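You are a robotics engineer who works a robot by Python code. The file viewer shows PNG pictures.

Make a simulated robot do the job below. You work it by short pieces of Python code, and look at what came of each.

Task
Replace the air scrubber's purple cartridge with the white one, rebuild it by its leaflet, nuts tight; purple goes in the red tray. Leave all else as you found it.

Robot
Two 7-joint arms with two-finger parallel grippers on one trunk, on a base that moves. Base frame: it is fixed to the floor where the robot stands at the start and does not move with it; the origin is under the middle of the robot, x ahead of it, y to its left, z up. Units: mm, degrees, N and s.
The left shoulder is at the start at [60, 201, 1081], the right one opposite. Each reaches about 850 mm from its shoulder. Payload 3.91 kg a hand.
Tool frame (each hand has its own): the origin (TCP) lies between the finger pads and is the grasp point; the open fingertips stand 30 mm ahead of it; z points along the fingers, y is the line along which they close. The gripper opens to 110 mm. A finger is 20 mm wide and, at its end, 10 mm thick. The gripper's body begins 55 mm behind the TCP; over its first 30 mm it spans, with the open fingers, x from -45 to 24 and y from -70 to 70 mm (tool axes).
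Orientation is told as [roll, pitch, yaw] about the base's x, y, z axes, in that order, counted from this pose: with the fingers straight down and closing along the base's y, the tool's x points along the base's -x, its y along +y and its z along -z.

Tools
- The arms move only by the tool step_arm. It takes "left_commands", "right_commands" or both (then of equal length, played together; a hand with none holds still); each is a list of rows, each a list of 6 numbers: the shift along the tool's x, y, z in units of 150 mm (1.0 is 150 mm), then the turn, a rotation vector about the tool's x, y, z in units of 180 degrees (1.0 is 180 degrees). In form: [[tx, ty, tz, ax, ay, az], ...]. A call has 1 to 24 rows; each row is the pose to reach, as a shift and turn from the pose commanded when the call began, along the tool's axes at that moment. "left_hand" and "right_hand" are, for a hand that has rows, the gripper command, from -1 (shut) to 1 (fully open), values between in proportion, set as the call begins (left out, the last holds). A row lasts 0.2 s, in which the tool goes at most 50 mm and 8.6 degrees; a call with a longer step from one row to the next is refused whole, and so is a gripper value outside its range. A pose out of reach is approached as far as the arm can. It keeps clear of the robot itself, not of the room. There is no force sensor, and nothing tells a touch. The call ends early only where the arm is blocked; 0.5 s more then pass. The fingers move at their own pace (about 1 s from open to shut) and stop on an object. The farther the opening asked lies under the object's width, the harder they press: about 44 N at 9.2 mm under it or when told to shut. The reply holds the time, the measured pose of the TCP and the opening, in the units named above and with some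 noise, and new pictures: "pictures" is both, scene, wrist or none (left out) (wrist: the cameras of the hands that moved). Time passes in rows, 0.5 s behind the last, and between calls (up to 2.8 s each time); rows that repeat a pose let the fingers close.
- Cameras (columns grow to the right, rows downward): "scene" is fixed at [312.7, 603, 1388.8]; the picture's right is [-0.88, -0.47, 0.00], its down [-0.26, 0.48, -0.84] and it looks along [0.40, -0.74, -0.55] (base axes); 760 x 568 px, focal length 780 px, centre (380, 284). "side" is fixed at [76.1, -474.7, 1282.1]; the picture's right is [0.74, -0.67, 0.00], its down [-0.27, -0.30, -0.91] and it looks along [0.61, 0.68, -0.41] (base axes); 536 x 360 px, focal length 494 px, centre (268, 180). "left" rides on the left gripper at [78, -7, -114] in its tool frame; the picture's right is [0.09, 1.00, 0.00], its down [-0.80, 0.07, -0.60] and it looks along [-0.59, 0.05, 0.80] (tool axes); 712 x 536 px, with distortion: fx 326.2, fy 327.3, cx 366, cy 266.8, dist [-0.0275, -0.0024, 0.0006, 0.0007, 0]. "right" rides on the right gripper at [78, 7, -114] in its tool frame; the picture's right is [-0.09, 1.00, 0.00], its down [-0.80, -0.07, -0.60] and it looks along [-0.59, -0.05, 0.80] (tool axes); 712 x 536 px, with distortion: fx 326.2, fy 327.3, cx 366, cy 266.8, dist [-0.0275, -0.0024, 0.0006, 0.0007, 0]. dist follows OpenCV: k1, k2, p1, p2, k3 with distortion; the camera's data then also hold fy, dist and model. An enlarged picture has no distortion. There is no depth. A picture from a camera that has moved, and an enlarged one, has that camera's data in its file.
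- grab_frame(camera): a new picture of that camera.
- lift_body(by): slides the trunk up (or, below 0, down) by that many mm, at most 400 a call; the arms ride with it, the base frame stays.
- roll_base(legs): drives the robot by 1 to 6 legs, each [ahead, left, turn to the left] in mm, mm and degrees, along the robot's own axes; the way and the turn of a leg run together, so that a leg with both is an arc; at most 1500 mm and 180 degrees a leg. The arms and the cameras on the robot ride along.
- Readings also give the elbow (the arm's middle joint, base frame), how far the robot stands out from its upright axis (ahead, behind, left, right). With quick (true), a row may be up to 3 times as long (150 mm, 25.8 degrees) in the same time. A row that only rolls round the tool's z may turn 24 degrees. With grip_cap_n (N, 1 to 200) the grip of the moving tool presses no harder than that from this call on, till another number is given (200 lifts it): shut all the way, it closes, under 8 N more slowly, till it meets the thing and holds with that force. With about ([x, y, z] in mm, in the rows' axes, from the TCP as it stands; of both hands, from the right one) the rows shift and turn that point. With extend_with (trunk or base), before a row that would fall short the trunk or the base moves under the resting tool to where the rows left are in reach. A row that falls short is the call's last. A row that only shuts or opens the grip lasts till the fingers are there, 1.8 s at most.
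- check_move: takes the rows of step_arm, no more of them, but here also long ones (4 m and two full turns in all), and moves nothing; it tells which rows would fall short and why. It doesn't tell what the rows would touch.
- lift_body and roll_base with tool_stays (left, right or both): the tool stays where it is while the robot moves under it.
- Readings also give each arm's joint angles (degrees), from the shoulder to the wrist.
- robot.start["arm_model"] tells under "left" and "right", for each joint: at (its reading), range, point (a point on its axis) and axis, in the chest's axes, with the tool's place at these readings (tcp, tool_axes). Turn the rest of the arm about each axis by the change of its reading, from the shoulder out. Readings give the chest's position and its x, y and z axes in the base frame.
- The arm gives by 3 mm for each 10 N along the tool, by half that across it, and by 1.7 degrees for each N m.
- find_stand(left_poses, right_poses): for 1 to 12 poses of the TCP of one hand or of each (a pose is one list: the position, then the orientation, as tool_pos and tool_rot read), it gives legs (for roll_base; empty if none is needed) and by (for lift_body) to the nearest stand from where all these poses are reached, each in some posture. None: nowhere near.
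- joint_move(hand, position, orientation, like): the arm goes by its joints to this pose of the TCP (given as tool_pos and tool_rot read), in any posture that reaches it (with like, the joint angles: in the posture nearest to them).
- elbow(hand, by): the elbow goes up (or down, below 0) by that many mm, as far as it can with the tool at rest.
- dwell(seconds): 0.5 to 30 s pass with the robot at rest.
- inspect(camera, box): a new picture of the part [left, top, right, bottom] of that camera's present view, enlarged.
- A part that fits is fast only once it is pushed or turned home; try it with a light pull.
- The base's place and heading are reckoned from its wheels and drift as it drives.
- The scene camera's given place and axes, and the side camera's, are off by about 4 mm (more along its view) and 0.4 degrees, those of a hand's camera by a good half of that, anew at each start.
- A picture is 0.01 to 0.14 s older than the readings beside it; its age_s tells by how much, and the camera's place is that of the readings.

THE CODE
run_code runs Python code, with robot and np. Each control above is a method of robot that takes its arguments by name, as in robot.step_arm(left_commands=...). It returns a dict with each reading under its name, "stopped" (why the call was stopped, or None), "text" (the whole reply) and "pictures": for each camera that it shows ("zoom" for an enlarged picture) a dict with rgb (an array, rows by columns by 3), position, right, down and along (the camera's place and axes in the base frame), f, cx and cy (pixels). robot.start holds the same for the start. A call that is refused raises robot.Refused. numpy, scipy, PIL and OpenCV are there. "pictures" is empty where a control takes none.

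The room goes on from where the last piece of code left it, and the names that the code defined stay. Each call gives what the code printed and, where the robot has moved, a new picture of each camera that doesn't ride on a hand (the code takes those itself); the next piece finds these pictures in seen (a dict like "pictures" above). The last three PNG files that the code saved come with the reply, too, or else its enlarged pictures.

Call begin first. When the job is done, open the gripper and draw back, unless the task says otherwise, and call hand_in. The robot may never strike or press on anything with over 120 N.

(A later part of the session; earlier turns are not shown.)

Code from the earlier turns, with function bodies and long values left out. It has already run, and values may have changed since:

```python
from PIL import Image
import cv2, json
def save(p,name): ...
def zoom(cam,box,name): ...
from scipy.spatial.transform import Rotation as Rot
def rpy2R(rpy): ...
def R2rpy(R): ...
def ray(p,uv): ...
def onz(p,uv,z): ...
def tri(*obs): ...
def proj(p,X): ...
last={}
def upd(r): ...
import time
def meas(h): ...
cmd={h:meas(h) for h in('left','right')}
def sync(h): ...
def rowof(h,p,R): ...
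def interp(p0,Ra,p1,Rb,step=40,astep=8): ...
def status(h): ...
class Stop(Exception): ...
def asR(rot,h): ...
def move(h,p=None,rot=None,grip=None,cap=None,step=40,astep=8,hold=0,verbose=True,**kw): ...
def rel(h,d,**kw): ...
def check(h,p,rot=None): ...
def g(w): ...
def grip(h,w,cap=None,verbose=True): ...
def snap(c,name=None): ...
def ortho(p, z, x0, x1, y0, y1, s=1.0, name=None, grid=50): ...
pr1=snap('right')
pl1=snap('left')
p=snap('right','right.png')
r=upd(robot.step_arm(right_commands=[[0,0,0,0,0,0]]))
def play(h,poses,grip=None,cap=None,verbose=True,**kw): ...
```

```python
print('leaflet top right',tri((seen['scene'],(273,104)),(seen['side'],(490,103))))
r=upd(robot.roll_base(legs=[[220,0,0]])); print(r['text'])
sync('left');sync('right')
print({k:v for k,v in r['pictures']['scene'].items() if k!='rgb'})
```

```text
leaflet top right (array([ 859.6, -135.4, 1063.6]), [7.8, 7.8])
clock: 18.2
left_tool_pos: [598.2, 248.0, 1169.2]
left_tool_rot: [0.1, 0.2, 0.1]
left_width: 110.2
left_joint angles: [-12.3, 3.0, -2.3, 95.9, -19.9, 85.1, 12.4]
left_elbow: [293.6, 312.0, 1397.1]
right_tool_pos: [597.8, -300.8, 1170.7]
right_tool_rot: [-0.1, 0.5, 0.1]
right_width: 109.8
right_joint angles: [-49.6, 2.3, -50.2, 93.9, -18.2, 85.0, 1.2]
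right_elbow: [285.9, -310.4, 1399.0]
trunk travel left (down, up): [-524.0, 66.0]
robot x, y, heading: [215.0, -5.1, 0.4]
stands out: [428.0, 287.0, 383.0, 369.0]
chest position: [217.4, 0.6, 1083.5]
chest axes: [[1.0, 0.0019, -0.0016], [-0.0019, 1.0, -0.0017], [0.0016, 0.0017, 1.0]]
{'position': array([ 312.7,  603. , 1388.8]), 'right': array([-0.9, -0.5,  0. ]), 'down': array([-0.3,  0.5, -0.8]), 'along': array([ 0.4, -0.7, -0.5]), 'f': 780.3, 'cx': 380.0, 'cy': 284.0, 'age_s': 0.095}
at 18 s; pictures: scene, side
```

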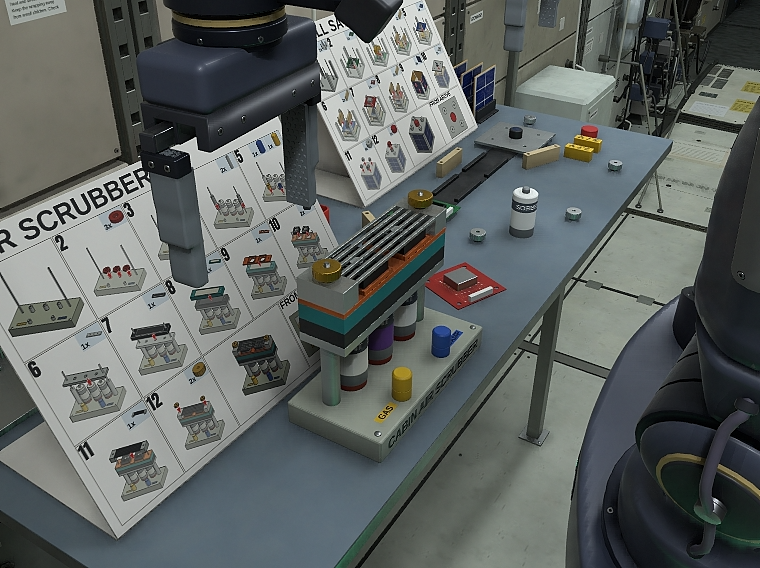

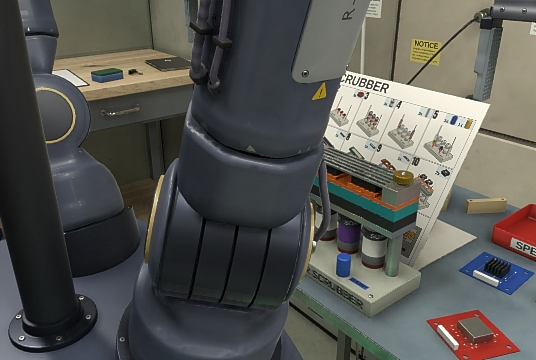

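```python
def play(h,poses,grip=None,cap=None,verbose=True,**kw):
    for i in range(0,len(poses),24):
        ch=poses[i:i+24]
        a={h+'_commands':[[float(x) for x in rowof(h,p,R)] for p,R in ch]}
        if grip is not None and i==0: a[h+'_hand']=float(grip)
        if cap is not None and i==0: a['grip_cap_n']=cap
        a.update(kw)
        r=upd(robot.step_arm(**a)); last['text']=r['text']
        cmd[h]=(np.array(ch[-1][0],float),ch[-1][1])
        extra=[l for l in r['text'].split('\n') if l.split(':')[0] not in robot.start and 'joints allow' not in l]
        if extra: print('NOTE',extra)
        p,R=meas(h)
        bad=np.linalg.norm(p-cmd[h][0])>12 or np.degrees(Rot.from_matrix(R@cmd[h][1].T).magnitude())>4
        if r['stopped'] or bad:
            print('STOPPED',r['stopped']); print(status(h)); sync(h); raise Stop(r['stopped'])
    if verbose: print(status(h))
    return r
move('right',[560,-430,1170],[0,0,0])
calL=[]
def calshot(h,L,p,rot):
    move(h,p,rot,verbose=False); upd(robot.dwell(seconds=0.7)); print(status(h))
    q=snap(h); q['tcp']=meas(h); L.append(q)
for p,rot in [([640,60,1150],[0,0,0]),([640,-25,1100],[0,0,0]),([600,-25,1080],[0,-15,0]),([655,-25,1100],[0,0,45]),([655,-25,1100],[0,0,90])]:
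    calshot('left',calL,p,rot)
def sheet(ims,name,cols=2,crop=None):
    ims=[i['rgb'] if isinstance(i,dict) else i for i in ims]
    if crop: ims=[i[:crop] for i in ims]
    H=max(i.shape[0] for i in ims);W=max(i.shape[1] for i in ims)
    rows=(len(ims)+cols-1)//cols; o=np.zeros((rows*H,cols*W,3),np.uint8)
    for k,i in enumerate(ims): o[k//cols*H:k//cols*H+i.shape[0],k%cols*W:k%cols*W+i.shape[1]]=i
    Image.fromarray(o).save(name)
sheet(calL,'s.png',2,340)
```

```text
right pos [ 557.7 -427.9 1171.2] rot [0.4, 0.0, 0.2] w 109.8 err [-2.3  2.1  1.2] rerr [0.4 0.  0.2] q [-39.4, -4.1, -57.8, 89.3, -22.1, 86.5, -18.4]
left pos [ 638.4   63.1 1150.6] rot [0.1, 0.2, 0.1] w 110.2 err [-1.6  3.1  0.6] rerr [0.1 0.2 0.1] q [-27.2, 22.8, 6.5, 86.6, -19.4, 82.7, 38.0]
left pos [ 638.   -24.  1101.3] rot [0.1, 0.0, 0.1] w 110.2 err [-2.   1.   1.3] rerr [0.1 0.  0.1] q [-33.7, 33.8, 7.5, 85.0, -20.0, 75.9, 47.9]
left pos [ 598.3  -22.1 1081.8] rot [0.0, -15.0, 0.2] w 110.2 err [-1.7  2.9  1.8] rerr [-0.   0.   0.2] q [-42.2, 25.6, 5.1, 104.1, -31.8, 58.9, 63.0]
left pos [ 653.   -24.4 1102.2] rot [-0.3, -0.2, 45.0] w 110.2 err [-2.   0.6  2.2] rerr [-0.1 -0.4 -0. ] q [-39.0, 35.3, -2.0, 82.3, -15.3, 75.0, 87.6]
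left pos [ 653.1  -24.  1101.2] rot [0.1, 0.4, 89.9] w 110.2 err [-1.9  1.   1.2] rerr [-0.4  0.1 -0.1] q [-45.4, 35.7, -12.2, 82.1, -9.5, 74.4, 128.0]
at 31 s; pictures: scene, side, s.png
```

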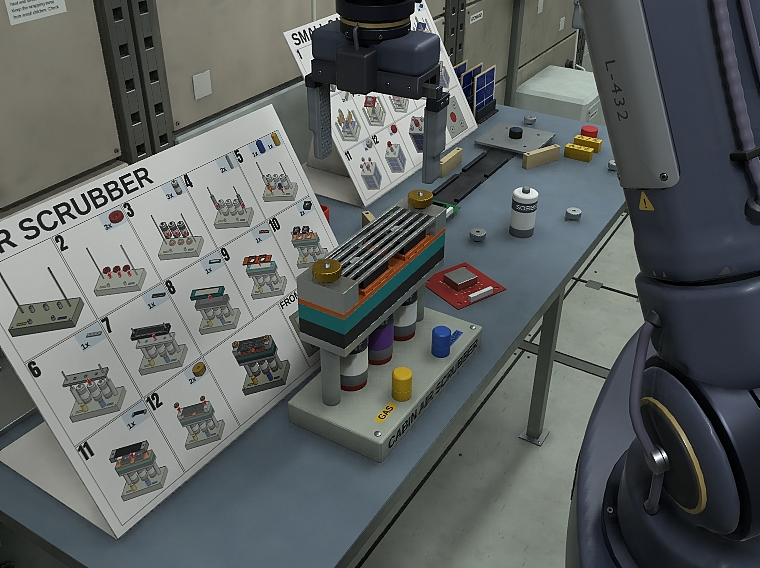

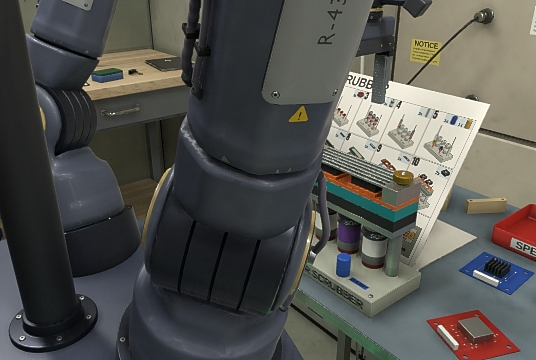

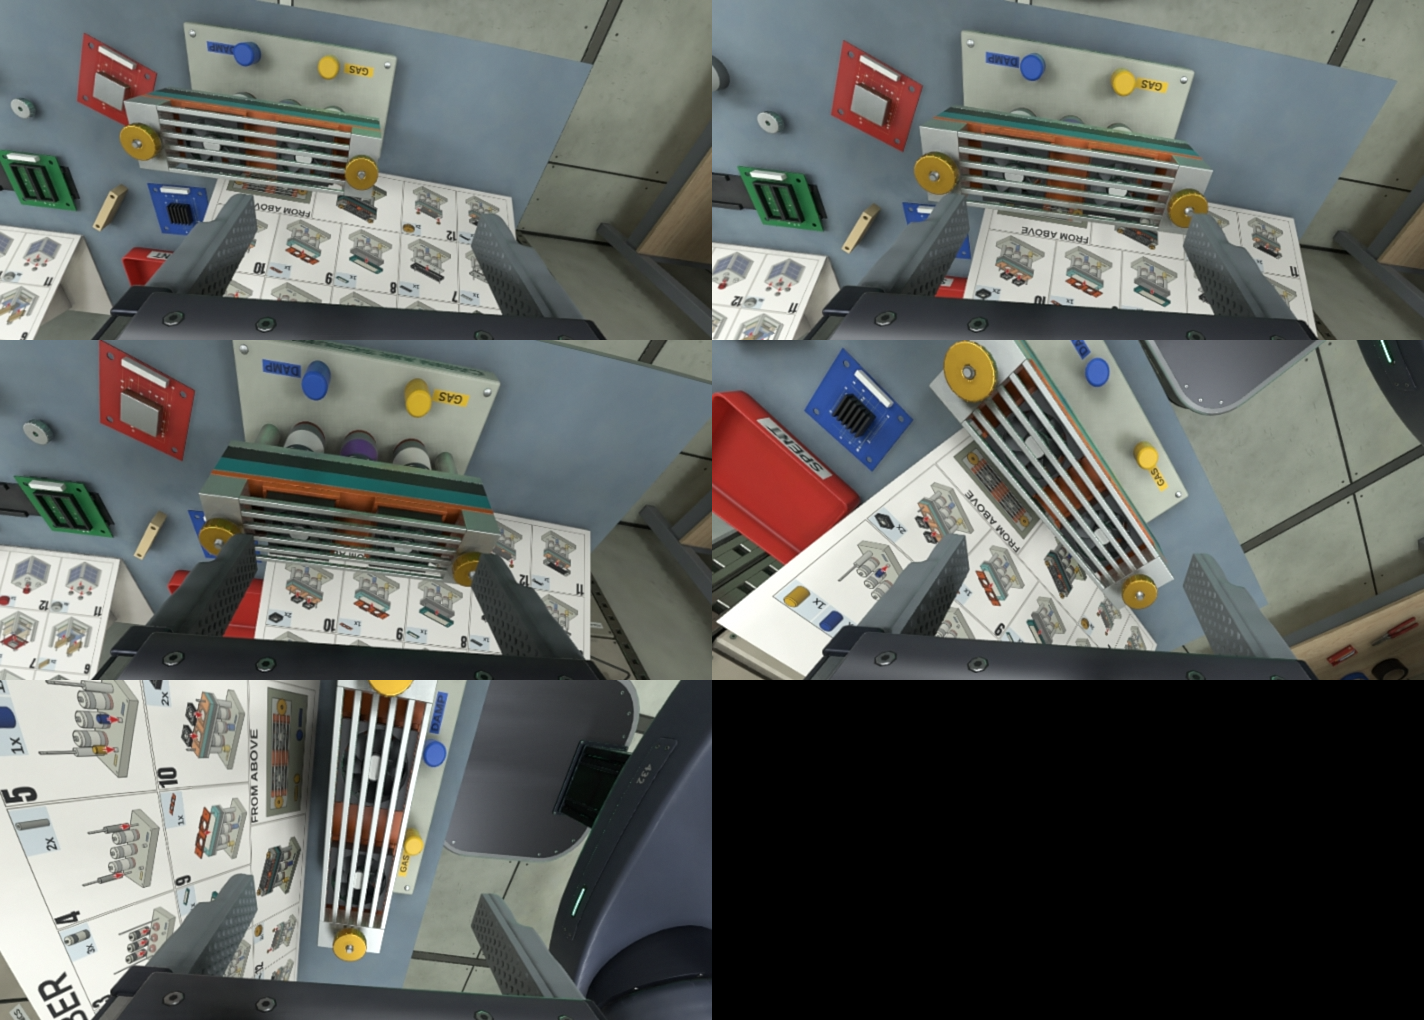

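```python
zoom('left',[220,0,470,190],'z1.png')
for p,rot in [([655,0,1140],[0,0,70]),([655,-25,1140],[0,0,20]),([655,-25,1100],[0,0,-30]),([655,-25,1100],[0,0,-65]),([655,-50,1110],[0,0,-93]),([665,-80,1140],[0,0,-130]),([665,-60,1140],[0,0,-170]),([655,-80,1120],[12,0,-93]),([640,40,1070],[0,0,-45]),([640,70,1060],[0,0,0])]:
    calshot('left',calL,p,rot)
sheet(calL[5:],'s.png',2,340)
```

```text
left pos [ 653.7    1.  1141.1] rot [0.1, 0.0, 70.0] w 110.2 err [-1.3  1.   1.1] rerr [ 0.   0.1 -0. ] q [-42.3, 31.5, -8.5, 79.6, -12.3, 80.9, 107.6]
left pos [ 654.3  -23.7 1140.1] rot [-0.2, 0.1, 20.2] w 110.2 err [-0.7  1.3  0.1] rerr [-0.2  0.   0.2] q [-37.6, 34.2, 2.0, 76.6, -16.6, 82.5, 63.4]
left pos [ 655.1  -24.1 1099.5] rot [-0.1, 0.0, -29.9] w 110.2 err [ 0.1  0.9 -0.5] rerr [-0.1  0.   0.1] q [-30.1, 35.8, 11.4, 82.1, -22.5, 77.0, 18.0]
left pos [ 654.1  -24.7 1101.5] rot [0.0, -0.3, -64.8] w 110.2 err [-0.9  0.3  1.5] rerr [-0.3 -0.1  0.2] q [-24.4, 36.7, 20.2, 82.1, -27.2, 78.5, -13.6]
left pos [ 655.   -48.7 1111.7] rot [0.0, 0.0, -92.9] w 110.2 err [0.  1.3 1.7] rerr [ 0.  -0.   0.1] q [-24.4, 40.4, 25.8, 77.1, -30.4, 82.7, -37.7]
left pos [ 664.1  -79.  1141. ] rot [0.0, 0.0, -129.9] w 110.2 err [-0.9  1.   1. ] rerr [ 0.  -0.   0.1] q [-25.4, 45.8, 32.8, 66.4, -34.8, 91.0, -72.2]
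left pos [ 663.9  -58.9 1140.4] rot [0.2, 0.0, -169.9] w 110.2 err [-1.1  1.1  0.4] rerr [-0.2 -0.   0.1] q [-19.2, 45.1, 40.3, 69.7, -38.8, 91.8, -110.7]
left pos [ 654.5  -79.3 1121.3] rot [12.2, -0.1, -92.9] w 110.2 err [-0.5  0.7  1.3] rerr [-0.1 -0.2  0.1] q [-30.5, 38.5, 24.5, 80.9, -38.0, 75.2, -30.1]
left pos [ 639.1   39.2 1072.2] rot [0.4, -0.1, -45.0] w 110.2 err [-0.9 -0.8  2.2] rerr [ 0.2 -0.4  0. ] q [-20.8, 29.1, 14.5, 94.9, -25.4, 70.5, 0.6]
left pos [ 638.7   71.2 1059.8] rot [-0.2, 0.2, 0.0] w 110.2 err [-1.3  1.2 -0.2] rerr [-0.2  0.2  0. ] q [-23.6, 26.1, 4.6, 98.4, -21.4, 66.8, 38.1]
at 54 s; pictures: scene, side, z1.png, s.png
```

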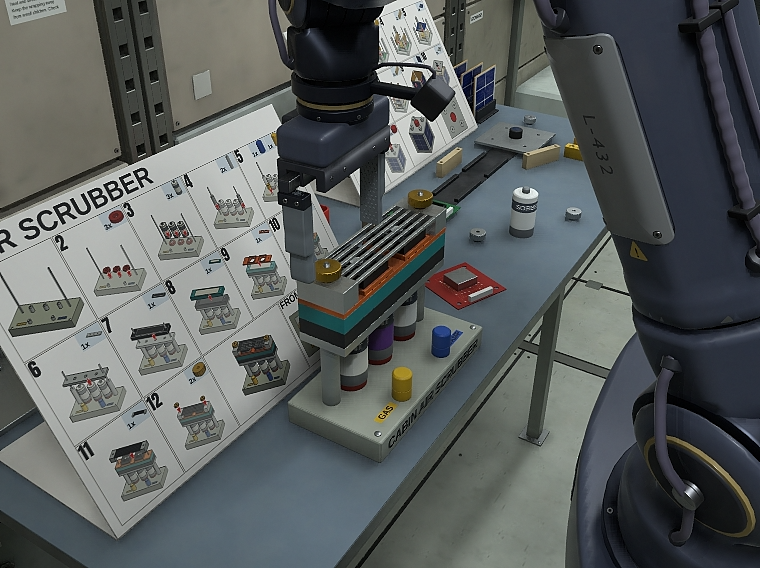

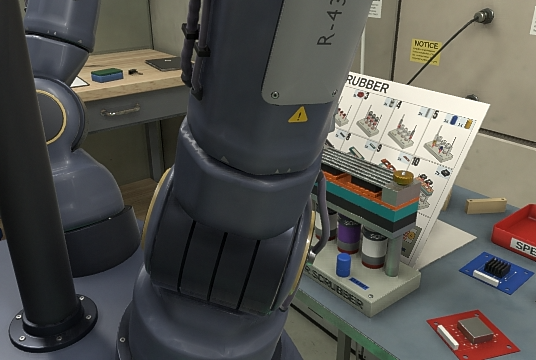

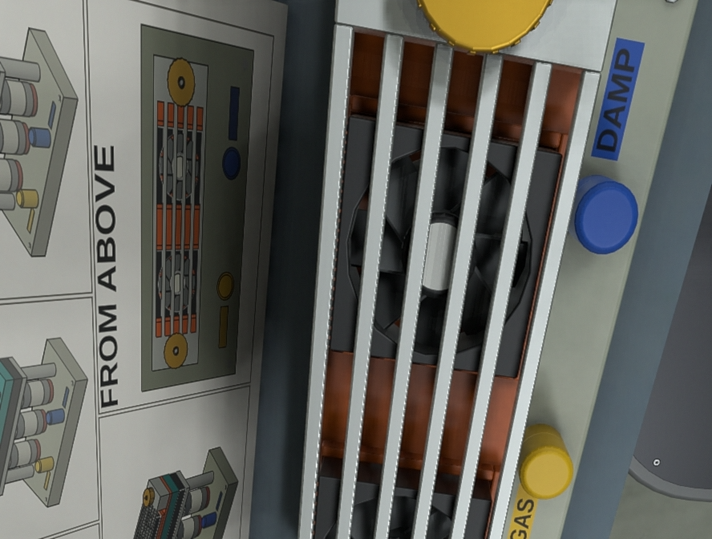

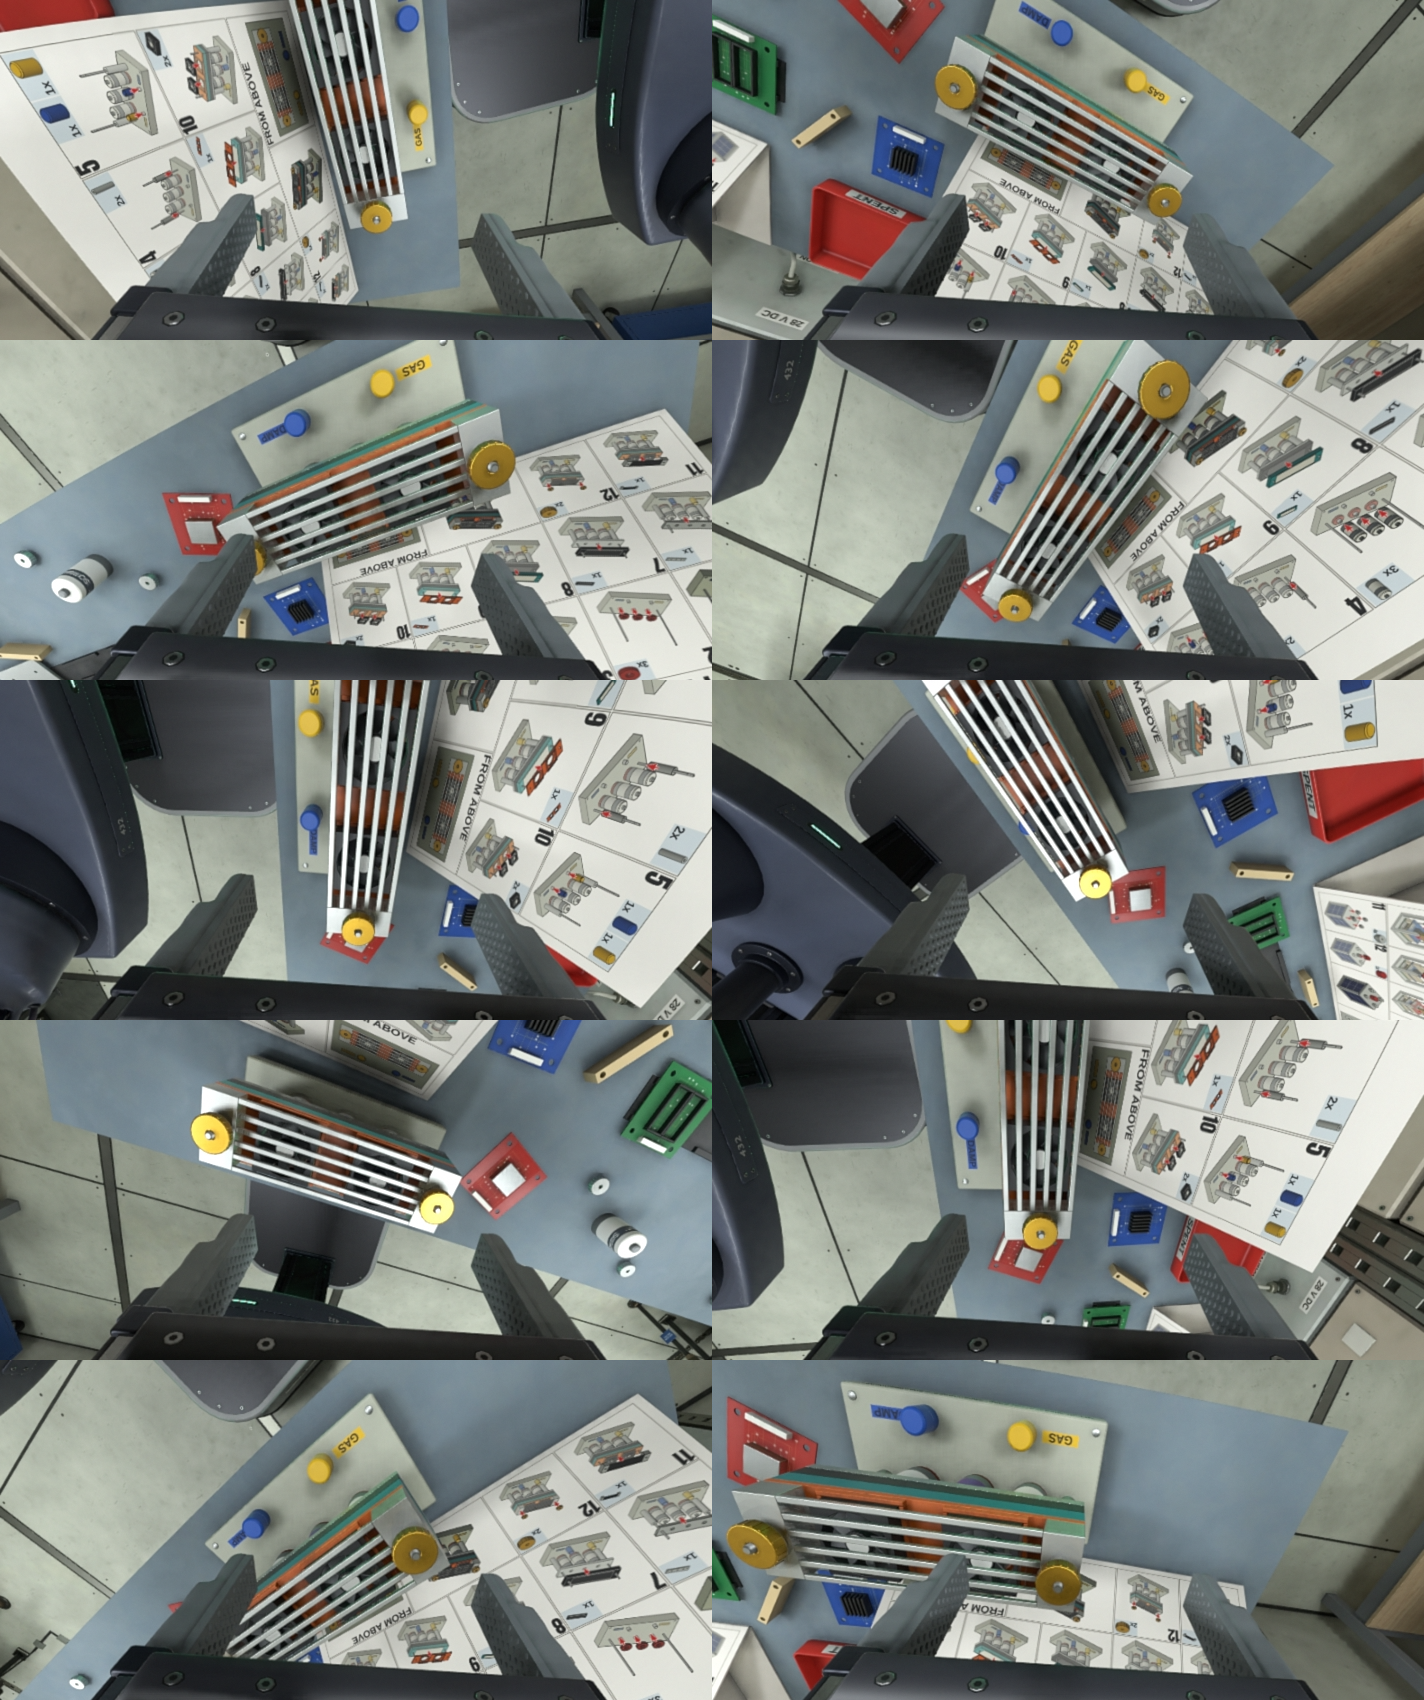

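```python
from scipy.optimize import least_squares
from scipy.sparse import lil_matrix
sift=cv2.SIFT_create(nfeatures=4000,contrastThreshold=0.02)
def handmask(h):
    m=np.full((536,712),255,np.uint8)
    if h=='left':
        poly=[(0,536),(0,345),(80,340),(115,285),(150,270),(230,185),(262,188),(262,240),(235,290),(480,305),(462,245),(468,205),(505,205),(560,270),(600,315),(712,350),(712,536)]
    else:
        poly=[(0,536),(0,350),(110,345),(130,305),(195,245),(232,208),(262,210),(270,250),(245,305),(490,290),(466,240),(468,190),(505,190),(570,270),(620,290),(630,345),(712,350),(712,536)]
    cv2.fillPoly(m,[np.array(poly,np.int32)],0); return m
def feats(p,h):
    gr=cv2.cvtColor(p['rgb'],cv2.COLOR_RGB2GRAY)
    g2=cv2.resize(gr,None,fx=2,fy=2,interpolation=cv2.INTER_CUBIC)
    m=cv2.resize(handmask(h),None,fx=2,fy=2,interpolation=cv2.INTER_NEAREST)
    k,d=sift.detectAndCompute(g2,m)
    uv=(np.array([q.pt for q in k])-0.25+0.5)/2-0.5   # array-index coordinates
    d=np.sqrt(d/d.sum(1,keepdims=True)).astype(np.float32)
    return uv,d
def normxy(p,uv):
    K=np.array([[p['f'],0,p['cx']],[0,p.get('fy',p['f']),p['cy']],[0,0,1.]])
    D=np.array(p['dist'],float) if p.get('dist') is not None else np.zeros(5)
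    return cv2.undistortPoints(np.array(uv,float).reshape(-1,1,2),K,D).reshape(-1,2)
def camR(p):
    B=np.array([p['right'],p['down'],p['along']],float).T
    U,_,Vt=np.linalg.svd(B); return U@Vt
def tri2(o1,d1,o2,d2):
    b=o2-o1; a11=(d1*d1).sum(1);a22=(d2*d2).sum(1);a12=(d1*d2).sum(1)
    den=a11*a22-a12**2+1e-12
    t1=((d1@b)*a22-(d2@b)*a12)/den;t2=((d1@b)*a12-(d2@b)*a11)/den
    P1=o1+d1*t1[:,None];P2=o2+d2*t2[:,None]
    return (P1+P2)/2,np.linalg.norm(P1-P2,axis=1),t1,t2
def tracks(views,hs,tol=8):
    F=[]
    for p,h in zip(views,hs):
        if 'F' not in p: p['F']=feats(p,h)
        F.append(p['F'])
    par={}
    def find(a):
        while par.setdefault(a,a)!=a: a=par[a]
        return a
    bf=cv2.BFMatcher()
    for i in range(len(views)):
        for j in range(i+1,len(views)):
            m=bf.knnMatch(F[i][1],F[j][1],k=2)
            m=[(a.queryIdx,a.trainIdx) for a,b in m if a.distance<0.75*b.distance]
            if len(m)<10: continue
            m=np.array(m)
            xi=normxy(views[i],F[i][0][m[:,0]]);xj=normxy(views[j],F[j][0][m[:,1]])
            X,e,t1,t2=tri2(views[i]['position'],np.c_[xi,np.ones(len(m))]@camR(views[i]).T,views[j]['position'],np.c_[xj,np.ones(len(m))]@camR(views[j]).T)
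            ok=(e<tol)&(t1>100)&(t2>100)&(X[:,2]>770)&(X[:,2]<1100)&(X[:,0]>520)
            if ok.sum()<10: continue
            E,inl=cv2.findEssentialMat(xi[ok],xj[ok],np.eye(3),cv2.RANSAC,0.999,1.0/326)
            if inl is None: continue
            for a,b in m[ok][inl.ravel()>0]:
                ka=(i,)+tuple(np.round(F[i][0][a],2));kb=(j,)+tuple(np.round(F[j][0][b],2))
                par[find(ka)]=find(kb)
    T={}
    for k in list(par): T.setdefault(find(k),[]).append(k)
    return [t for t in T.values() if len(t)>=3 and len({k[0] for k in t})==len(t)]
def ba(views,hs,T,sig_p=0.5,sig_r=0.15,off=0.0):
    hands=sorted(set(hs)); nv=len(views)
    vi=np.array([k[0] for t in T for k in t]);pi=np.array([n for n,t in enumerate(T) for k in t])
    xy=np.array([normxy(views[k[0]],[(k[1]+off,k[2]+off)])[0] for t in T for k in t])
    O=np.array([v['position'] for v in views]);RC=np.array([camR(v) for v in views]);TP=np.array([v['tcp'][0] for v in views])
    hi=np.array([hands.index(h) for h in hs])
    def cams(x):
        he=x[:6*len(hands)].reshape(-1,6)[hi];pv=x[6*len(hands):].reshape(-1,6)
        o=O+np.einsum('nij,nj->ni',RC,he[:,:3]);R=RC@Rot.from_rotvec(np.radians(he[:,3:])).as_matrix()
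        Q=Rot.from_rotvec(np.radians(pv[:,3:])).as_matrix()
        return TP+np.einsum('nij,nj->ni',Q,o-TP)+pv[:,:3],Q@R
    w=np.ones(len(vi))
    def pts(o,R):
        d=np.einsum('nij,nj->ni',R[vi],np.c_[xy,np.ones(len(xy))]);d/=np.linalg.norm(d,axis=1,keepdims=True)
        M=(np.eye(3)-d[:,:,None]*d[:,None,:])*(w**2+1e-6)[:,None,None]
        A=np.zeros((len(T),3,3));b=np.zeros((len(T),3));np.add.at(A,pi,M);np.add.at(b,pi,np.einsum('nij,nj->ni',M,o[vi]))
        return np.linalg.solve(A,b[...,None])[...,0]
    def rep(x):
        o,R=cams(x);X=pts(o,R);c=np.einsum('nji,nj->ni',R[vi],X[pi]-o[vi])
        return (c[:,:2]/c[:,2:]-xy)*326
    def f(x):
        pv=x[6*len(hands):].reshape(-1,6)
        return np.r_[(rep(x)*w[:,None]).ravel()/0.4,(pv/np.array([sig_p]*3+[sig_r]*3)).ravel(),(x[:6*len(hands)].reshape(-1,6)/np.array([5,5,5,.6,.6,.6])).ravel()]
    x=np.zeros(6*len(hands)+6*nv)
    for it,c in enumerate([3,1.5,0.7,0.5,0.5]):
        x=least_squares(f,x,max_nfev=6).x
        e=np.linalg.norm(rep(x),axis=1);w=1/np.sqrt(1+(e/c)**2)*(e<8*c)
    o,R=cams(x)
    print('tracks',len(T),'obs',len(vi),'median err',np.median(e))
    return {h:x[6*i:6*i+6] for i,h in enumerate(hands)},x[6*len(hands):].reshape(-1,6),pts(o,R),(o,R)
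TL=tracks(calL,['left']*len(calL))
np.set_printoptions(precision=2,suppress=True)
for off in (0,0.5):
    HE,pv,XL,camsL=ba(calL,['left']*len(calL),TL,off=off); print(off,HE); print(pv)
```

```text
tracks 1375 obs 6848 median err 0.17551249871575608
0 {'left': array([ 0.13, -0.63, -3.11, -0.23, -0.15,  0.04])}
[[-0.15 -0.27  0.04  0.06  0.    0.01]
 [ 0.1   0.74 -0.37 -0.08 -0.01 -0.08]
 [-0.45 -0.23  0.68 -0.01 -0.14 -0.  ]
 [-0.62  0.35  0.05 -0.05  0.04  0.03]
 [ 1.43 -0.5   0.14 -0.05  0.01 -0.03]
 [-0.08  0.59  0.1  -0.06  0.05  0.06]
 [-0.72  0.06 -0.07 -0.13  0.06 -0.09]
 [-0.33 -0.14 -0.04  0.    0.01 -0.  ]
 [ 0.24 -0.67 -0.96  0.11 -0.02  0.  ]
 [-0.18 -0.64 -0.61 -0.06  0.06 -0.01]
 [ 0.29  0.45  0.35 -0.03  0.   -0.04]
 [-0.18 -0.12 -0.14  0.02  0.09  0.04]
 [ 0.37 -0.06 -0.25  0.06 -0.01  0.  ]
 [-0.41  0.21  0.55  0.02 -0.06  0.06]
 [ 0.69  0.23  0.53  0.04 -0.11  0.05]]
tracks 1375 obs 6848 median err 0.17451336657785035
0.5 {'left': array([-0.01, -0.77, -3.03, -0.17, -0.21,  0.03])}
[[-0.1  -0.32 -0.11  0.07  0.    0.01]
 [ 0.08  0.66 -0.3  -0.07  0.   -0.08]
 [-0.52 -0.32  0.71  0.   -0.13 -0.  ]
 [-0.59  0.28 -0.08 -0.03  0.03  0.04]
 [ 1.3  -0.44 -0.13 -0.04 -0.03 -0.03]
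 [-0.08  0.67 -0.18 -0.05  0.03  0.05]
 [-0.65 -0.04 -0.09 -0.11  0.08 -0.08]
 [-0.4  -0.11  0.09  0.    0.01 -0.01]
 [ 0.32 -0.53 -0.85  0.1   0.   -0.02]
 [-0.14 -0.6  -0.46 -0.06  0.07 -0.  ]
 [ 0.23  0.39  0.52 -0.02 -0.01 -0.02]
 [-0.22 -0.09 -0.06 -0.01  0.09  0.07]
 [ 0.44 -0.06 -0.15  0.06  0.01  0.  ]
 [-0.41  0.29  0.62  0.02 -0.06  0.03]
 [ 0.73  0.21  0.44  0.06 -0.12  0.03]]
at 54 s; pictures: none, as the robot has not moved
```

```python
np.set_printoptions(precision=1,suppress=True)
move('left',[600,150,1150],[0,0,0]);calshot('left',calL,[600,220,1100],[0,0,0]);move('left',[540,380,1170],[0,0,0])
calR=[]
for p,rot in [([620,-450,1050],[0,0,0]),([640,-350,1100],[0,0,20]),([720,-250,1130],[0,0,0]),([640,-200,1100],[0,0,0]),([640,-110,1070],[0,0,0]),([640,-25,1100],[0,0,0]),([600,-25,1080],[0,-15,0]),([655,-25,1100],[0,0,-45]),([655,-50,1110],[0,0,-93]),([655,-80,1140],[0,0,-60]),([655,-60,1130],[0,0,-15]),([655,-60,1100],[0,0,30]),([655,-25,1100],[0,0,65]),([655,0,1110],[0,0,87]),([665,0,1140],[0,0,130]),([665,-20,1140],[0,0,170]),([655,-60,1130],[-10,0,87]),([640,-100,1080],[0,0,40])]:
    calshot('right',calR,p,rot)
sheet(calR[:6],'s.png',2,340)
```

```text
left pos [ 597.7  150.4 1150.1] rot [-0.3, 0.1, -0.1] w 110.2 err [-2.3  0.4  0.1] rerr [-0.3  0.1 -0.1] q [-20.2, 8.9, 4.1, 99.0, -18.9, 81.1, 28.4]
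left pos [ 598.8  219.  1100.2] rot [-0.2, 0.2, 0.0] w 110.2 err [-1.2 -1.   0.2] rerr [-0.2  0.2  0. ] q [-12.0, 6.7, -1.6, 106.1, -20.4, 72.0, 17.4]
left pos [ 536.7  378.8 1171.9] rot [-0.3, 0.1, 0.0] w 110.2 err [-3.3 -1.2  1.9] rerr [-0.3  0.1  0. ] q [-0.7, -7.7, -13.0, 97.1, -21.1, 86.2, -11.9]
right pos [ 618.6 -447.6 1049.9] rot [0.4, 0.0, 0.2] w 109.8 err [-1.4  2.4 -0.1] rerr [0.4 0.  0.2] q [-17.6, 22.0, -59.6, 91.5, 4.0, 64.4, -39.3]
right pos [ 638.7 -348.1 1102.2] rot [-0.1, 0.1, 19.8] w 109.8 err [-1.3  1.9  2.2] rerr [-0.1  0.1 -0.2] q [-35.7, 16.7, -56.8, 92.9, -5.2, 71.2, -37.4]
right pos [ 716.9 -247.3 1131.7] rot [0.0, -0.2, 0.1] w 109.8 err [-3.1  2.7  1.7] rerr [ 0.  -0.2  0.1] q [-39.9, 31.7, -55.0, 77.2, 6.2, 79.4, -10.7]
right pos [ 639.8 -199.4 1101.1] rot [0.1, -0.3, 0.1] w 109.8 err [-0.2  0.6  1.1] rerr [ 0.1 -0.3  0.1] q [-58.5, 22.5, -60.1, 99.1, -0.5, 69.1, 0.6]
right pos [ 637.4 -108.5 1069.4] rot [0.1, -0.3, 0.1] w 109.8 err [-2.6  1.5 -0.6] rerr [ 0.1 -0.3  0.1] q [-62.1, 30.8, -53.6, 100.5, 5.4, 64.2, 9.4]
right pos [ 638.1  -25.  1100.2] rot [0.1, -0.3, 0.1] w 109.8 err [-1.9  0.   0.2] rerr [ 0.1 -0.3  0.1] q [-67.7, 36.7, -50.7, 90.7, 9.6, 71.7, 17.9]
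right pos [ 599.4  -24.2 1080.5] rot [0.0, -14.9, -0.1] w 109.8 err [-0.6  0.8  0.5] rerr [ 0.   0.1 -0.1] q [-86.3, 30.5, -59.2, 109.7, 1.7, 50.4, 28.2]
right pos [ 652.8  -25.  1100.9] rot [0.1, 0.1, -44.7] w 109.8 err [-2.2  0.   0.9] rerr [0.1 0.  0.3] q [-70.2, 43.3, -60.5, 87.5, 18.4, 74.5, 54.9]
right pos [ 654.9  -49.4 1111.9] rot [0.0, 0.1, -93.0] w 109.8 err [-0.1  0.6  1.9] rerr [ 0.1 -0.  -0. ] q [-73.9, 48.3, -74.3, 88.4, 26.8, 78.7, 92.8]
right pos [ 653.   -80.1 1142.3] rot [-0.1, 0.3, -60.0] w 109.8 err [-2.  -0.1  2.3] rerr [0.2 0.2 0. ] q [-71.3, 39.3, -69.4, 86.5, 17.0, 80.5, 63.3]
right pos [ 655.2  -60.6 1131.7] rot [0.1, 0.0, -15.1] w 109.8 err [ 0.2 -0.6  1.7] rerr [ 0.1 -0.  -0.1] q [-66.9, 35.6, -56.5, 86.5, 10.1, 77.5, 27.2]
right pos [ 653.5  -59.5 1101. ] rot [0.0, 0.2, 29.9] w 109.8 err [-1.5  0.5  1. ] rerr [-0.1  0.2 -0.1] q [-59.6, 32.9, -44.4, 90.3, 3.7, 71.8, -12.3]
right pos [ 654.   -23.8 1100.9] rot [-0.2, -0.1, 65.0] w 109.8 err [-1.   1.2  0.9] rerr [ 0.  -0.2 -0. ] q [-55.4, 33.4, -33.4, 87.8, -0.5, 71.8, -39.4]
right pos [ 654.     1.3 1110.7] rot [-0.1, 0.1, 86.7] w 109.8 err [-1.   1.3  0.7] rerr [-0.1 -0.1 -0.3] q [-54.0, 34.7, -28.1, 83.6, -2.0, 74.8, -56.9]
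right pos [ 664.5    1.2 1140.7] rot [0.1, 0.0, 129.7] w 109.8 err [-0.5  1.2  0.7] rerr [-0.1  0.1 -0.3] q [-47.7, 33.8, -18.8, 77.3, -6.8, 80.9, -96.9]
right pos [ 663.4  -18.9 1141.5] rot [-0.1, -0.1, 170.1] w 109.8 err [-1.6  1.1  1.5] rerr [0.1 0.1 0.1] q [-40.2, 30.7, -9.6, 79.6, -12.2, 80.9, -135.2]
right pos [ 655.   -59.9 1131.2] rot [-9.8, -0.1, 86.9] w 109.8 err [0.  0.1 1.2] rerr [ 0.1  0.2 -0.1] q [-55.1, 23.2, -29.8, 93.5, -12.3, 66.9, -56.4]
right pos [ 638.8  -99.5 1081. ] rot [0.2, -0.3, 40.2] w 109.8 err [-1.2  0.5  1. ] rerr [ 0.3 -0.1  0.2] q [-54.2, 26.0, -39.5, 98.6, -2.8, 66.4, -21.8]
at 98 s; pictures: scene, side, s.png
```

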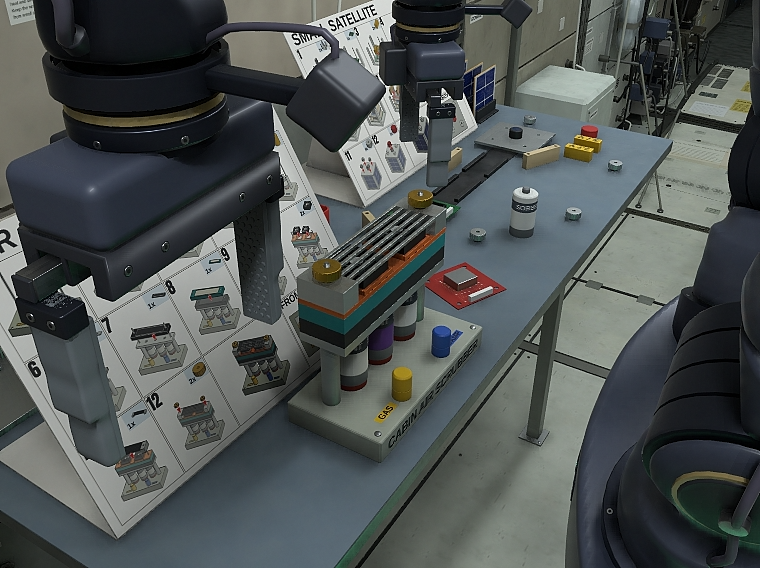

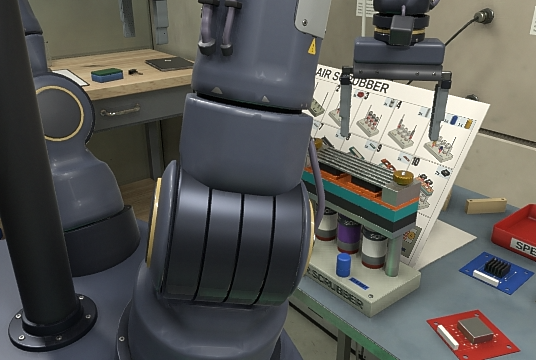

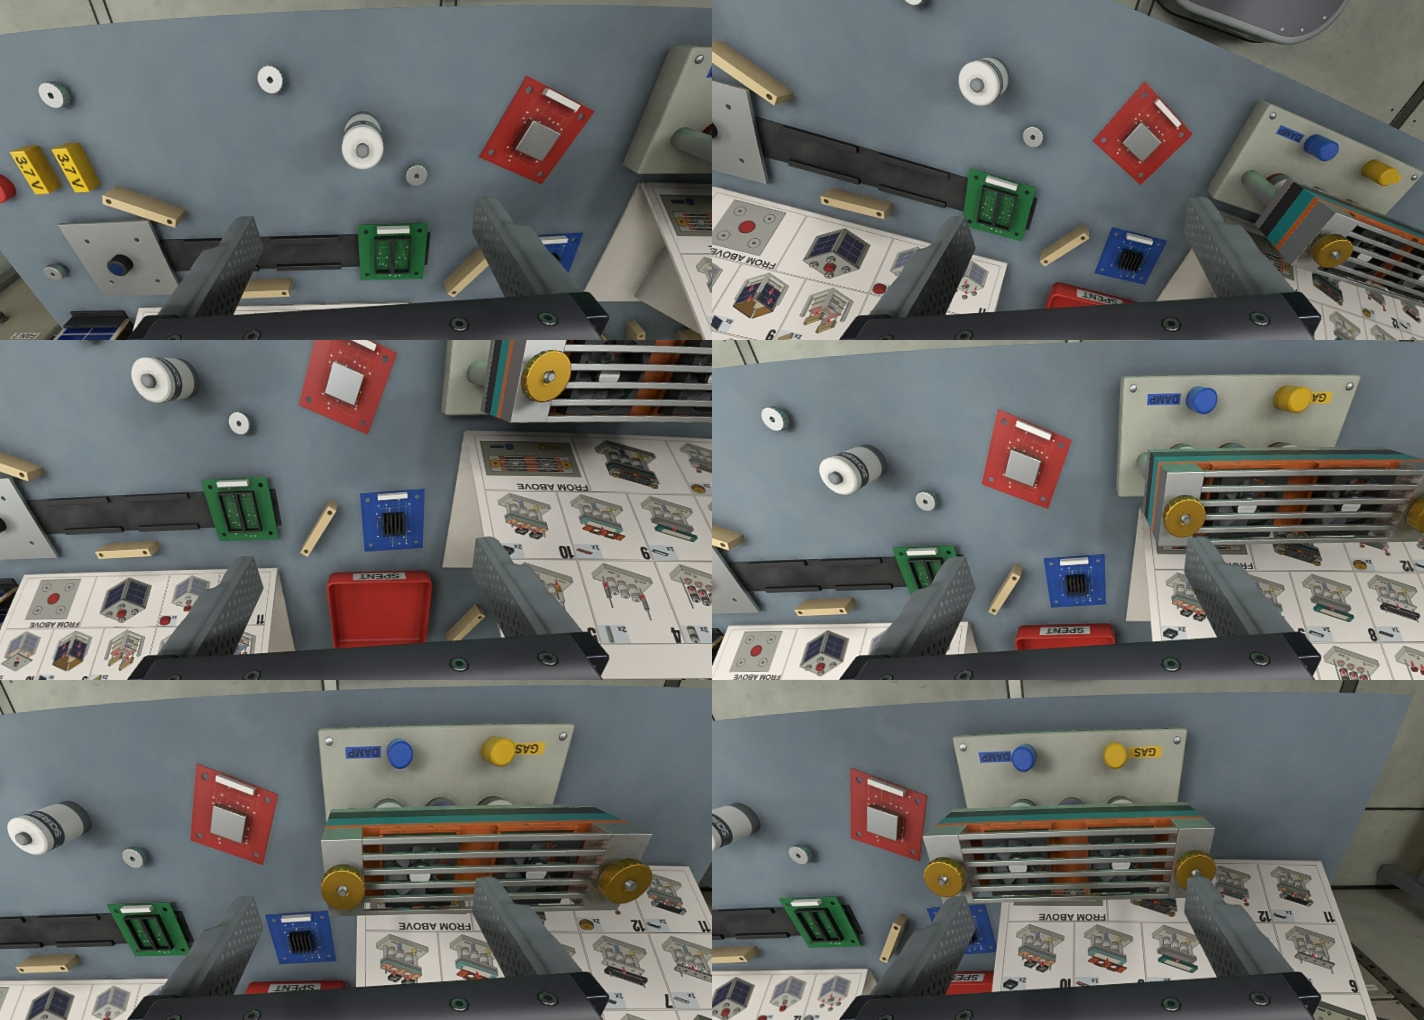

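```python
np.set_printoptions(precision=2,suppress=True)
t0=time.time()
VW=calL+calR; HS=['left']*len(calL)+['right']*len(calR)
TT=tracks(VW,HS); print(time.time()-t0)
TT4=[t for t in TT if len(t)>=4]
HE,pv,XM,camsM=ba(VW,HS,TT4,sig_p=0.7,sig_r=0.12); print(HE)
for v,h,e in zip(VW,HS,pv): print(h,v['tcp'][0].round(),R2rpy(v['tcp'][1]).round(),e)
print(time.time()-t0)
```

```text
122.98583006858826
tracks 1915 obs 15059 median err 0.20877509549674825
{'left': array([-0.01, -0.29, -2.96, -0.2 , -0.17,  0.08]), 'right': array([ 1.54, -0.6 , -6.35, -0.02, -0.07,  0.07])}
left [ 638.   63. 1151.] [0. 0. 0.] [-0.25 -0.58 -0.05  0.06 -0.02 -0.  ]
left [ 638.  -24. 1101.] [0. 0. 0.] [-0.    0.6  -0.3  -0.08 -0.01 -0.09]
left [ 598.  -22. 1082.] [  0. -15.   0.] [-0.44 -0.34  0.88 -0.02 -0.12 -0.02]
left [ 653.  -24. 1102.] [-0. -0. 45.] [-1.    0.15  0.1  -0.06 -0.    0.02]
left [ 653.  -24. 1101.] [ 0.  0. 90.] [ 1.05 -0.97  0.14 -0.02 -0.03 -0.02]
left [ 654.    1. 1141.] [ 0.  0. 70.] [-0.38  0.25  0.02 -0.05  0.02  0.05]
left [ 654.  -24. 1140.] [-0.  0. 20.] [-1.02 -0.13 -0.07 -0.12  0.03 -0.11]
left [ 655.  -24. 1100.] [ -0.   0. -30.] [-0.45 -0.2  -0.06 -0.01 -0.   -0.01]
left [ 654.  -25. 1102.] [  0.  -0. -65.] [ 0.21 -0.78 -1.05  0.09 -0.04  0.  ]
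left [ 655.  -49. 1112.] [  0.   0. -93.] [-0.22 -0.91 -0.65 -0.04  0.05  0.02]
left [ 664.  -79. 1141.] [   0.    0. -130.] [ 0.17  0.27  0.18 -0.04 -0.03 -0.03]
left [ 664.  -59. 1140.] [   0.    0. -170.] [-0.42 -0.41 -0.35  0.01  0.04  0.05]
left [ 654.  -79. 1121.] [ 12.  -0. -93.] [ 0.44 -0.14 -0.29  0.03 -0.01 -0.01]
left [ 639.   39. 1072.] [  0.  -0. -45.] [-0.36 -0.08  0.52  0.02 -0.08  0.06]
left [ 639.   71. 1060.] [-0.  0.  0.] [ 0.85 -0.13  0.77  0.07 -0.07  0.03]
left [ 599.  219. 1100.] [-0.  0.  0.] [0.54 0.36 0.25 0.02 0.07 0.07]
right [ 619. -448. 1050.] [0. 0. 0.] [-0.09 -0.05 -0.32 -0.05  0.03  0.  ]
right [ 639. -348. 1102.] [-0.  0. 20.] [-0.14 -0.39  0.77  0.    0.07  0.05]
right [ 717. -247. 1132.] [-0. -0.  0.] [ 0.68  0.36 -0.02 -0.08  0.   -0.03]
right [ 640. -199. 1101.] [ 0. -0.  0.] [ 1.08  0.31 -0.17  0.03  0.03  0.1 ]
right [ 637. -108. 1069.] [ 0. -0.  0.] [-0.89  0.31 -0.13 -0.05  0.08 -0.04]
right [ 638.  -25. 1100.] [ 0. -0.  0.] [ 0.29  0.11  0.79  0.04 -0.02  0.02]
right [ 599.  -24. 1080.] [ -0. -15.  -0.] [-0.94  1.02 -0.9  -0.03 -0.14 -0.04]
right [ 653.  -25. 1101.] [  0.   0. -45.] [-0.32  0.9  -0.3   0.07 -0.01  0.  ]
right [ 655.  -49. 1112.] [  0.   0. -93.] [-0.21  0.44 -0.49 -0.   -0.   -0.01]
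right [ 653.  -80. 1142.] [ -0.   0. -60.] [-0.53 -0.01 -0.89  0.06  0.04  0.04]
right [ 655.  -61. 1132.] [  0.   0. -15.] [ 0.45  0.07 -1.43 -0.01 -0.06 -0.01]
right [ 654.  -60. 1101.] [ 0.  0. 30.] [ 0.64 -0.08  0.6   0.05 -0.04 -0.  ]
right [ 654.  -24. 1101.] [-0. -0. 65.] [-0.02  0.03  0.55 -0.05  0.03  0.02]
right [ 654.    1. 1111.] [-0.  0. 87.] [ 0.53  0.44 -0.2  -0.04 -0.03 -0.01]
right [ 664.    1. 1141.] [  0.   0. 130.] [ 0.16 -0.7   1.15  0.04  0.11 -0.03]
right [ 663.  -19. 1142.] [ -0.  -0. 170.] [-0.59  0.24 -0.67  0.05  0.07 -0.  ]
right [ 655.  -60. 1131.] [-10.  -0.  87.] [ 0.65 -0.22  0.74 -0.01  0.01 -0.02]
right [ 639. -100. 1081.] [ 0. -0. 40.] [ 0.55  0.24  0.89 -0.    0.01 -0.06]
207.5720853805542
at 98 s; pictures: none, as the robot has not moved
```

```python
def fixcam(p,h):
    q=dict(p);R=camR(p);he=HE[h]
    q['position']=np.array(p['position'])+R@he[:3];R=R@Rot.from_rotvec(np.radians(he[3:])).as_matrix()
    q['right'],q['down'],q['along']=R.T; return q
pb=snap('right');pz=robot.inspect(camera='right',box=[250,60,470,225])['pictures']['zoom']
print({k:v for k,v in pz.items() if k!='rgb'},pz['rgb'].shape)
# warp base picture into zoom geometry and find the shift
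def warp_to(src,dst):
    H,W=dst['rgb'].shape[:2];u,v=np.meshgrid(np.arange(W),np.arange(H))
    d=np.c_[(u.ravel()-dst['cx'])/dst['f'],(v.ravel()-dst['cy'])/dst.get('fy',dst['f']),np.ones(u.size)]@camR(dst).T
    uv=proj(src,src['position']+d*300).astype(np.float32)
    return cv2.remap(src['rgb'],uv[:,0].reshape(H,W),uv[:,1].reshape(H,W),cv2.INTER_CUBIC)
wv=warp_to(pb,pz)
a=cv2.GaussianBlur(cv2.cvtColor(pz['rgb'],cv2.COLOR_RGB2GRAY).astype(np.float32),(0,0),2);b=cv2.cvtColor(wv,cv2.COLOR_RGB2GRAY).astype(np.float32)
cc,Wm=cv2.findTransformECC(a,b,np.eye(2,3,dtype=np.float32),cv2.MOTION_AFFINE)
np.set_printoptions(precision=4,suppress=True);print(cc,Wm,Wm@[356,268,1]-[356,268],pz['f']/326.2);np.set_printoptions(precision=2,suppress=True)
ims=[]
for h,boxes in(('left',[[190,170,310,260],[440,190,560,280]]),('right',[[190,190,310,280],[440,175,560,265]])):
    tp,tR=meas(h);w=last[h+'_width']/2
    for bx in boxes:
        z=robot.inspect(camera=h,box=bx)['pictures']['zoom'];im=z['rgb'].copy()
        for q,col in((z,(255,0,0)),(fixcam(z,h),(0,255,0))):
            for s in(-1,1):
                P=np.array([[10,s*w,-30],[10,s*w,30],[-10,s*w,30],[-10,s*w,-30]])@tR.T+tp
                cv2.polylines(im,[proj(q,P).round().astype(np.int32)],False,col,1)
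        ims.append(im)
sheet(ims,'s.png')
```

```text
{'position': array([ 574.2, -145.3, 1195.1]), 'right': array([-0.57,  0.82,  0.  ]), 'down': array([0.66, 0.46, 0.6 ]), 'along': array([ 0.49,  0.34, -0.8 ]), 'f': 1038.2, 'cx': 376.0, 'cy': 669.5, 'age_s': 0.108} (539, 712, 3)
0.9912703502974745 [[ 1.0009 -0.0003 -1.1609]
 [ 0.0011  0.9996 -1.2293]] [-0.9219 -0.9559] 3.1827099938687926
at 98 s; pictures: s.png
```

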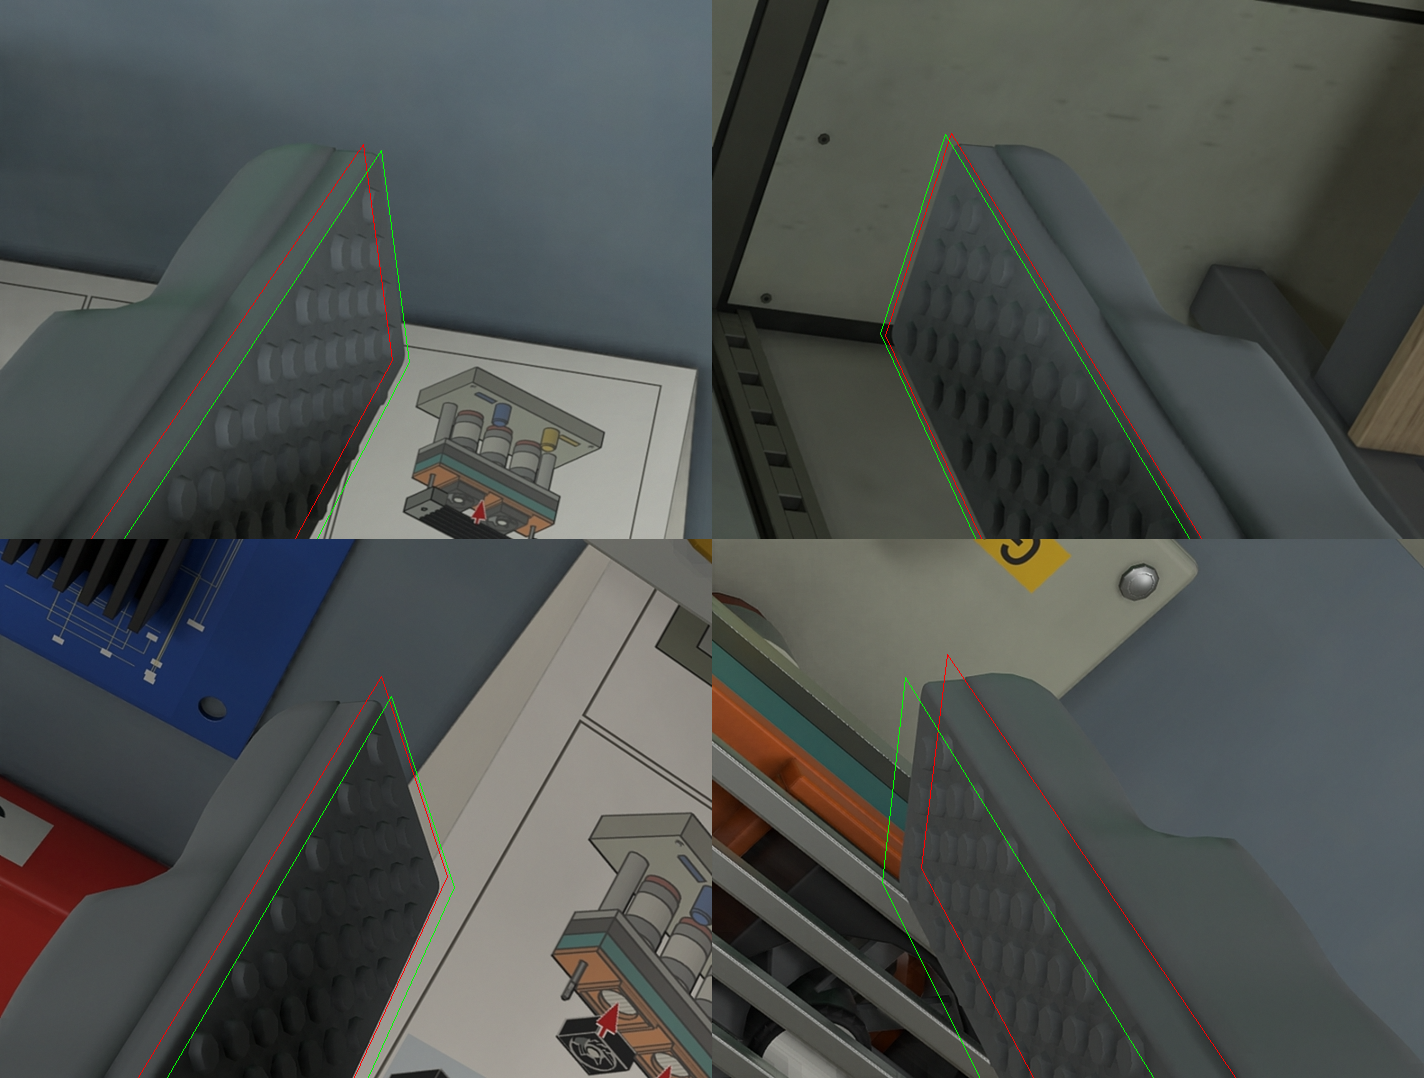

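```python
HE,pv,XM,camsM=ba(VW,HS,TT4,sig_p=0.7,sig_r=0.12,off=0.5); print(HE)
def withpose(p,o,R):
    q={k:v for k,v in p.items() if k!='F'};q['position']=np.array(o);q['right'],q['down'],q['along']=R.T
    q['cx']=p['cx']-0.5;q['cy']=p['cy']-0.5; return q
def fixcam(p,h):
    R=camR(p);he=HE[h]
    return withpose(p,np.array(p['position'])+R@he[:3],R@Rot.from_rotvec(np.radians(he[3:])).as_matrix())
VC=[withpose(v,o,R) for v,o,R in zip(VW,*camsM)]
# map
MP=[];MD=[];MI=[]
idx=[{tuple(np.round(u,2)):i for i,u in enumerate(v['F'][0])} for v in VW]
for t,X in zip(TT4,XM):
    e=np.array([np.linalg.norm(proj(VC[k[0]],X)[0]-k[1:]) for k in t])
    if np.median(e)>0.4 or (e<0.7).sum()<4: continue
    if 560<X[0]<715 and -160<X[1]<110 and X[2]>832: continue
    if np.hypot(X[0]-630,X[1]+450)<40: continue
    if X[0]<520 or X[2]<780: continue
    for k,ee in zip(t,e):
        if ee<0.7: MD.append(VW[k[0]]['F'][1][idx[k[0]][k[1:]]]);MI.append(len(MP))
    MP.append(X)
MP=np.array(MP);MD=np.array(MD);MI=np.array(MI);print(MP.shape,MD.shape)
def vis(q,h,X,m=None):
    uv=proj(q,X)[0];c=(np.array(X)-q['position'])@q['along']
    return c>0 and 15<uv[0]<697 and 15<uv[1]<520 and handmask(h)[int(uv[1]),int(uv[0])]>0
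def stack(c,z,half,s=8,views=None):
    ims=[ortho(q,z,c[0]-half,c[0]+half,c[1]-half,c[1]+half,s,grid=0) for q,h in zip(VC,HS) if all(vis(q,h,[c[0]+a,c[1]+b,z]) for a in(-12,12) for b in(-12,12))]
    return np.mean(ims,0).astype(np.uint8),len(ims)
ims=[]
for c in([665,70],[655,-120]):
    for z in(985,989,993,997):
        im,n=stack(c,z,25,7);cv2.putText(im,f'{z} n{n}',(3,15),0,0.5,(255,0,0),1);ims.append(im)
sheet(ims,'s.png',4)
```

```text
tracks 1915 obs 15059 median err 0.20676524152990514
{'left': array([-0.21, -0.46, -2.87, -0.16, -0.21,  0.05]), 'right': array([ 1.31, -0.76, -6.32,  0.03, -0.11,  0.05])}
(1486, 3) (11810, 128)
at 98 s; pictures: s.png
```

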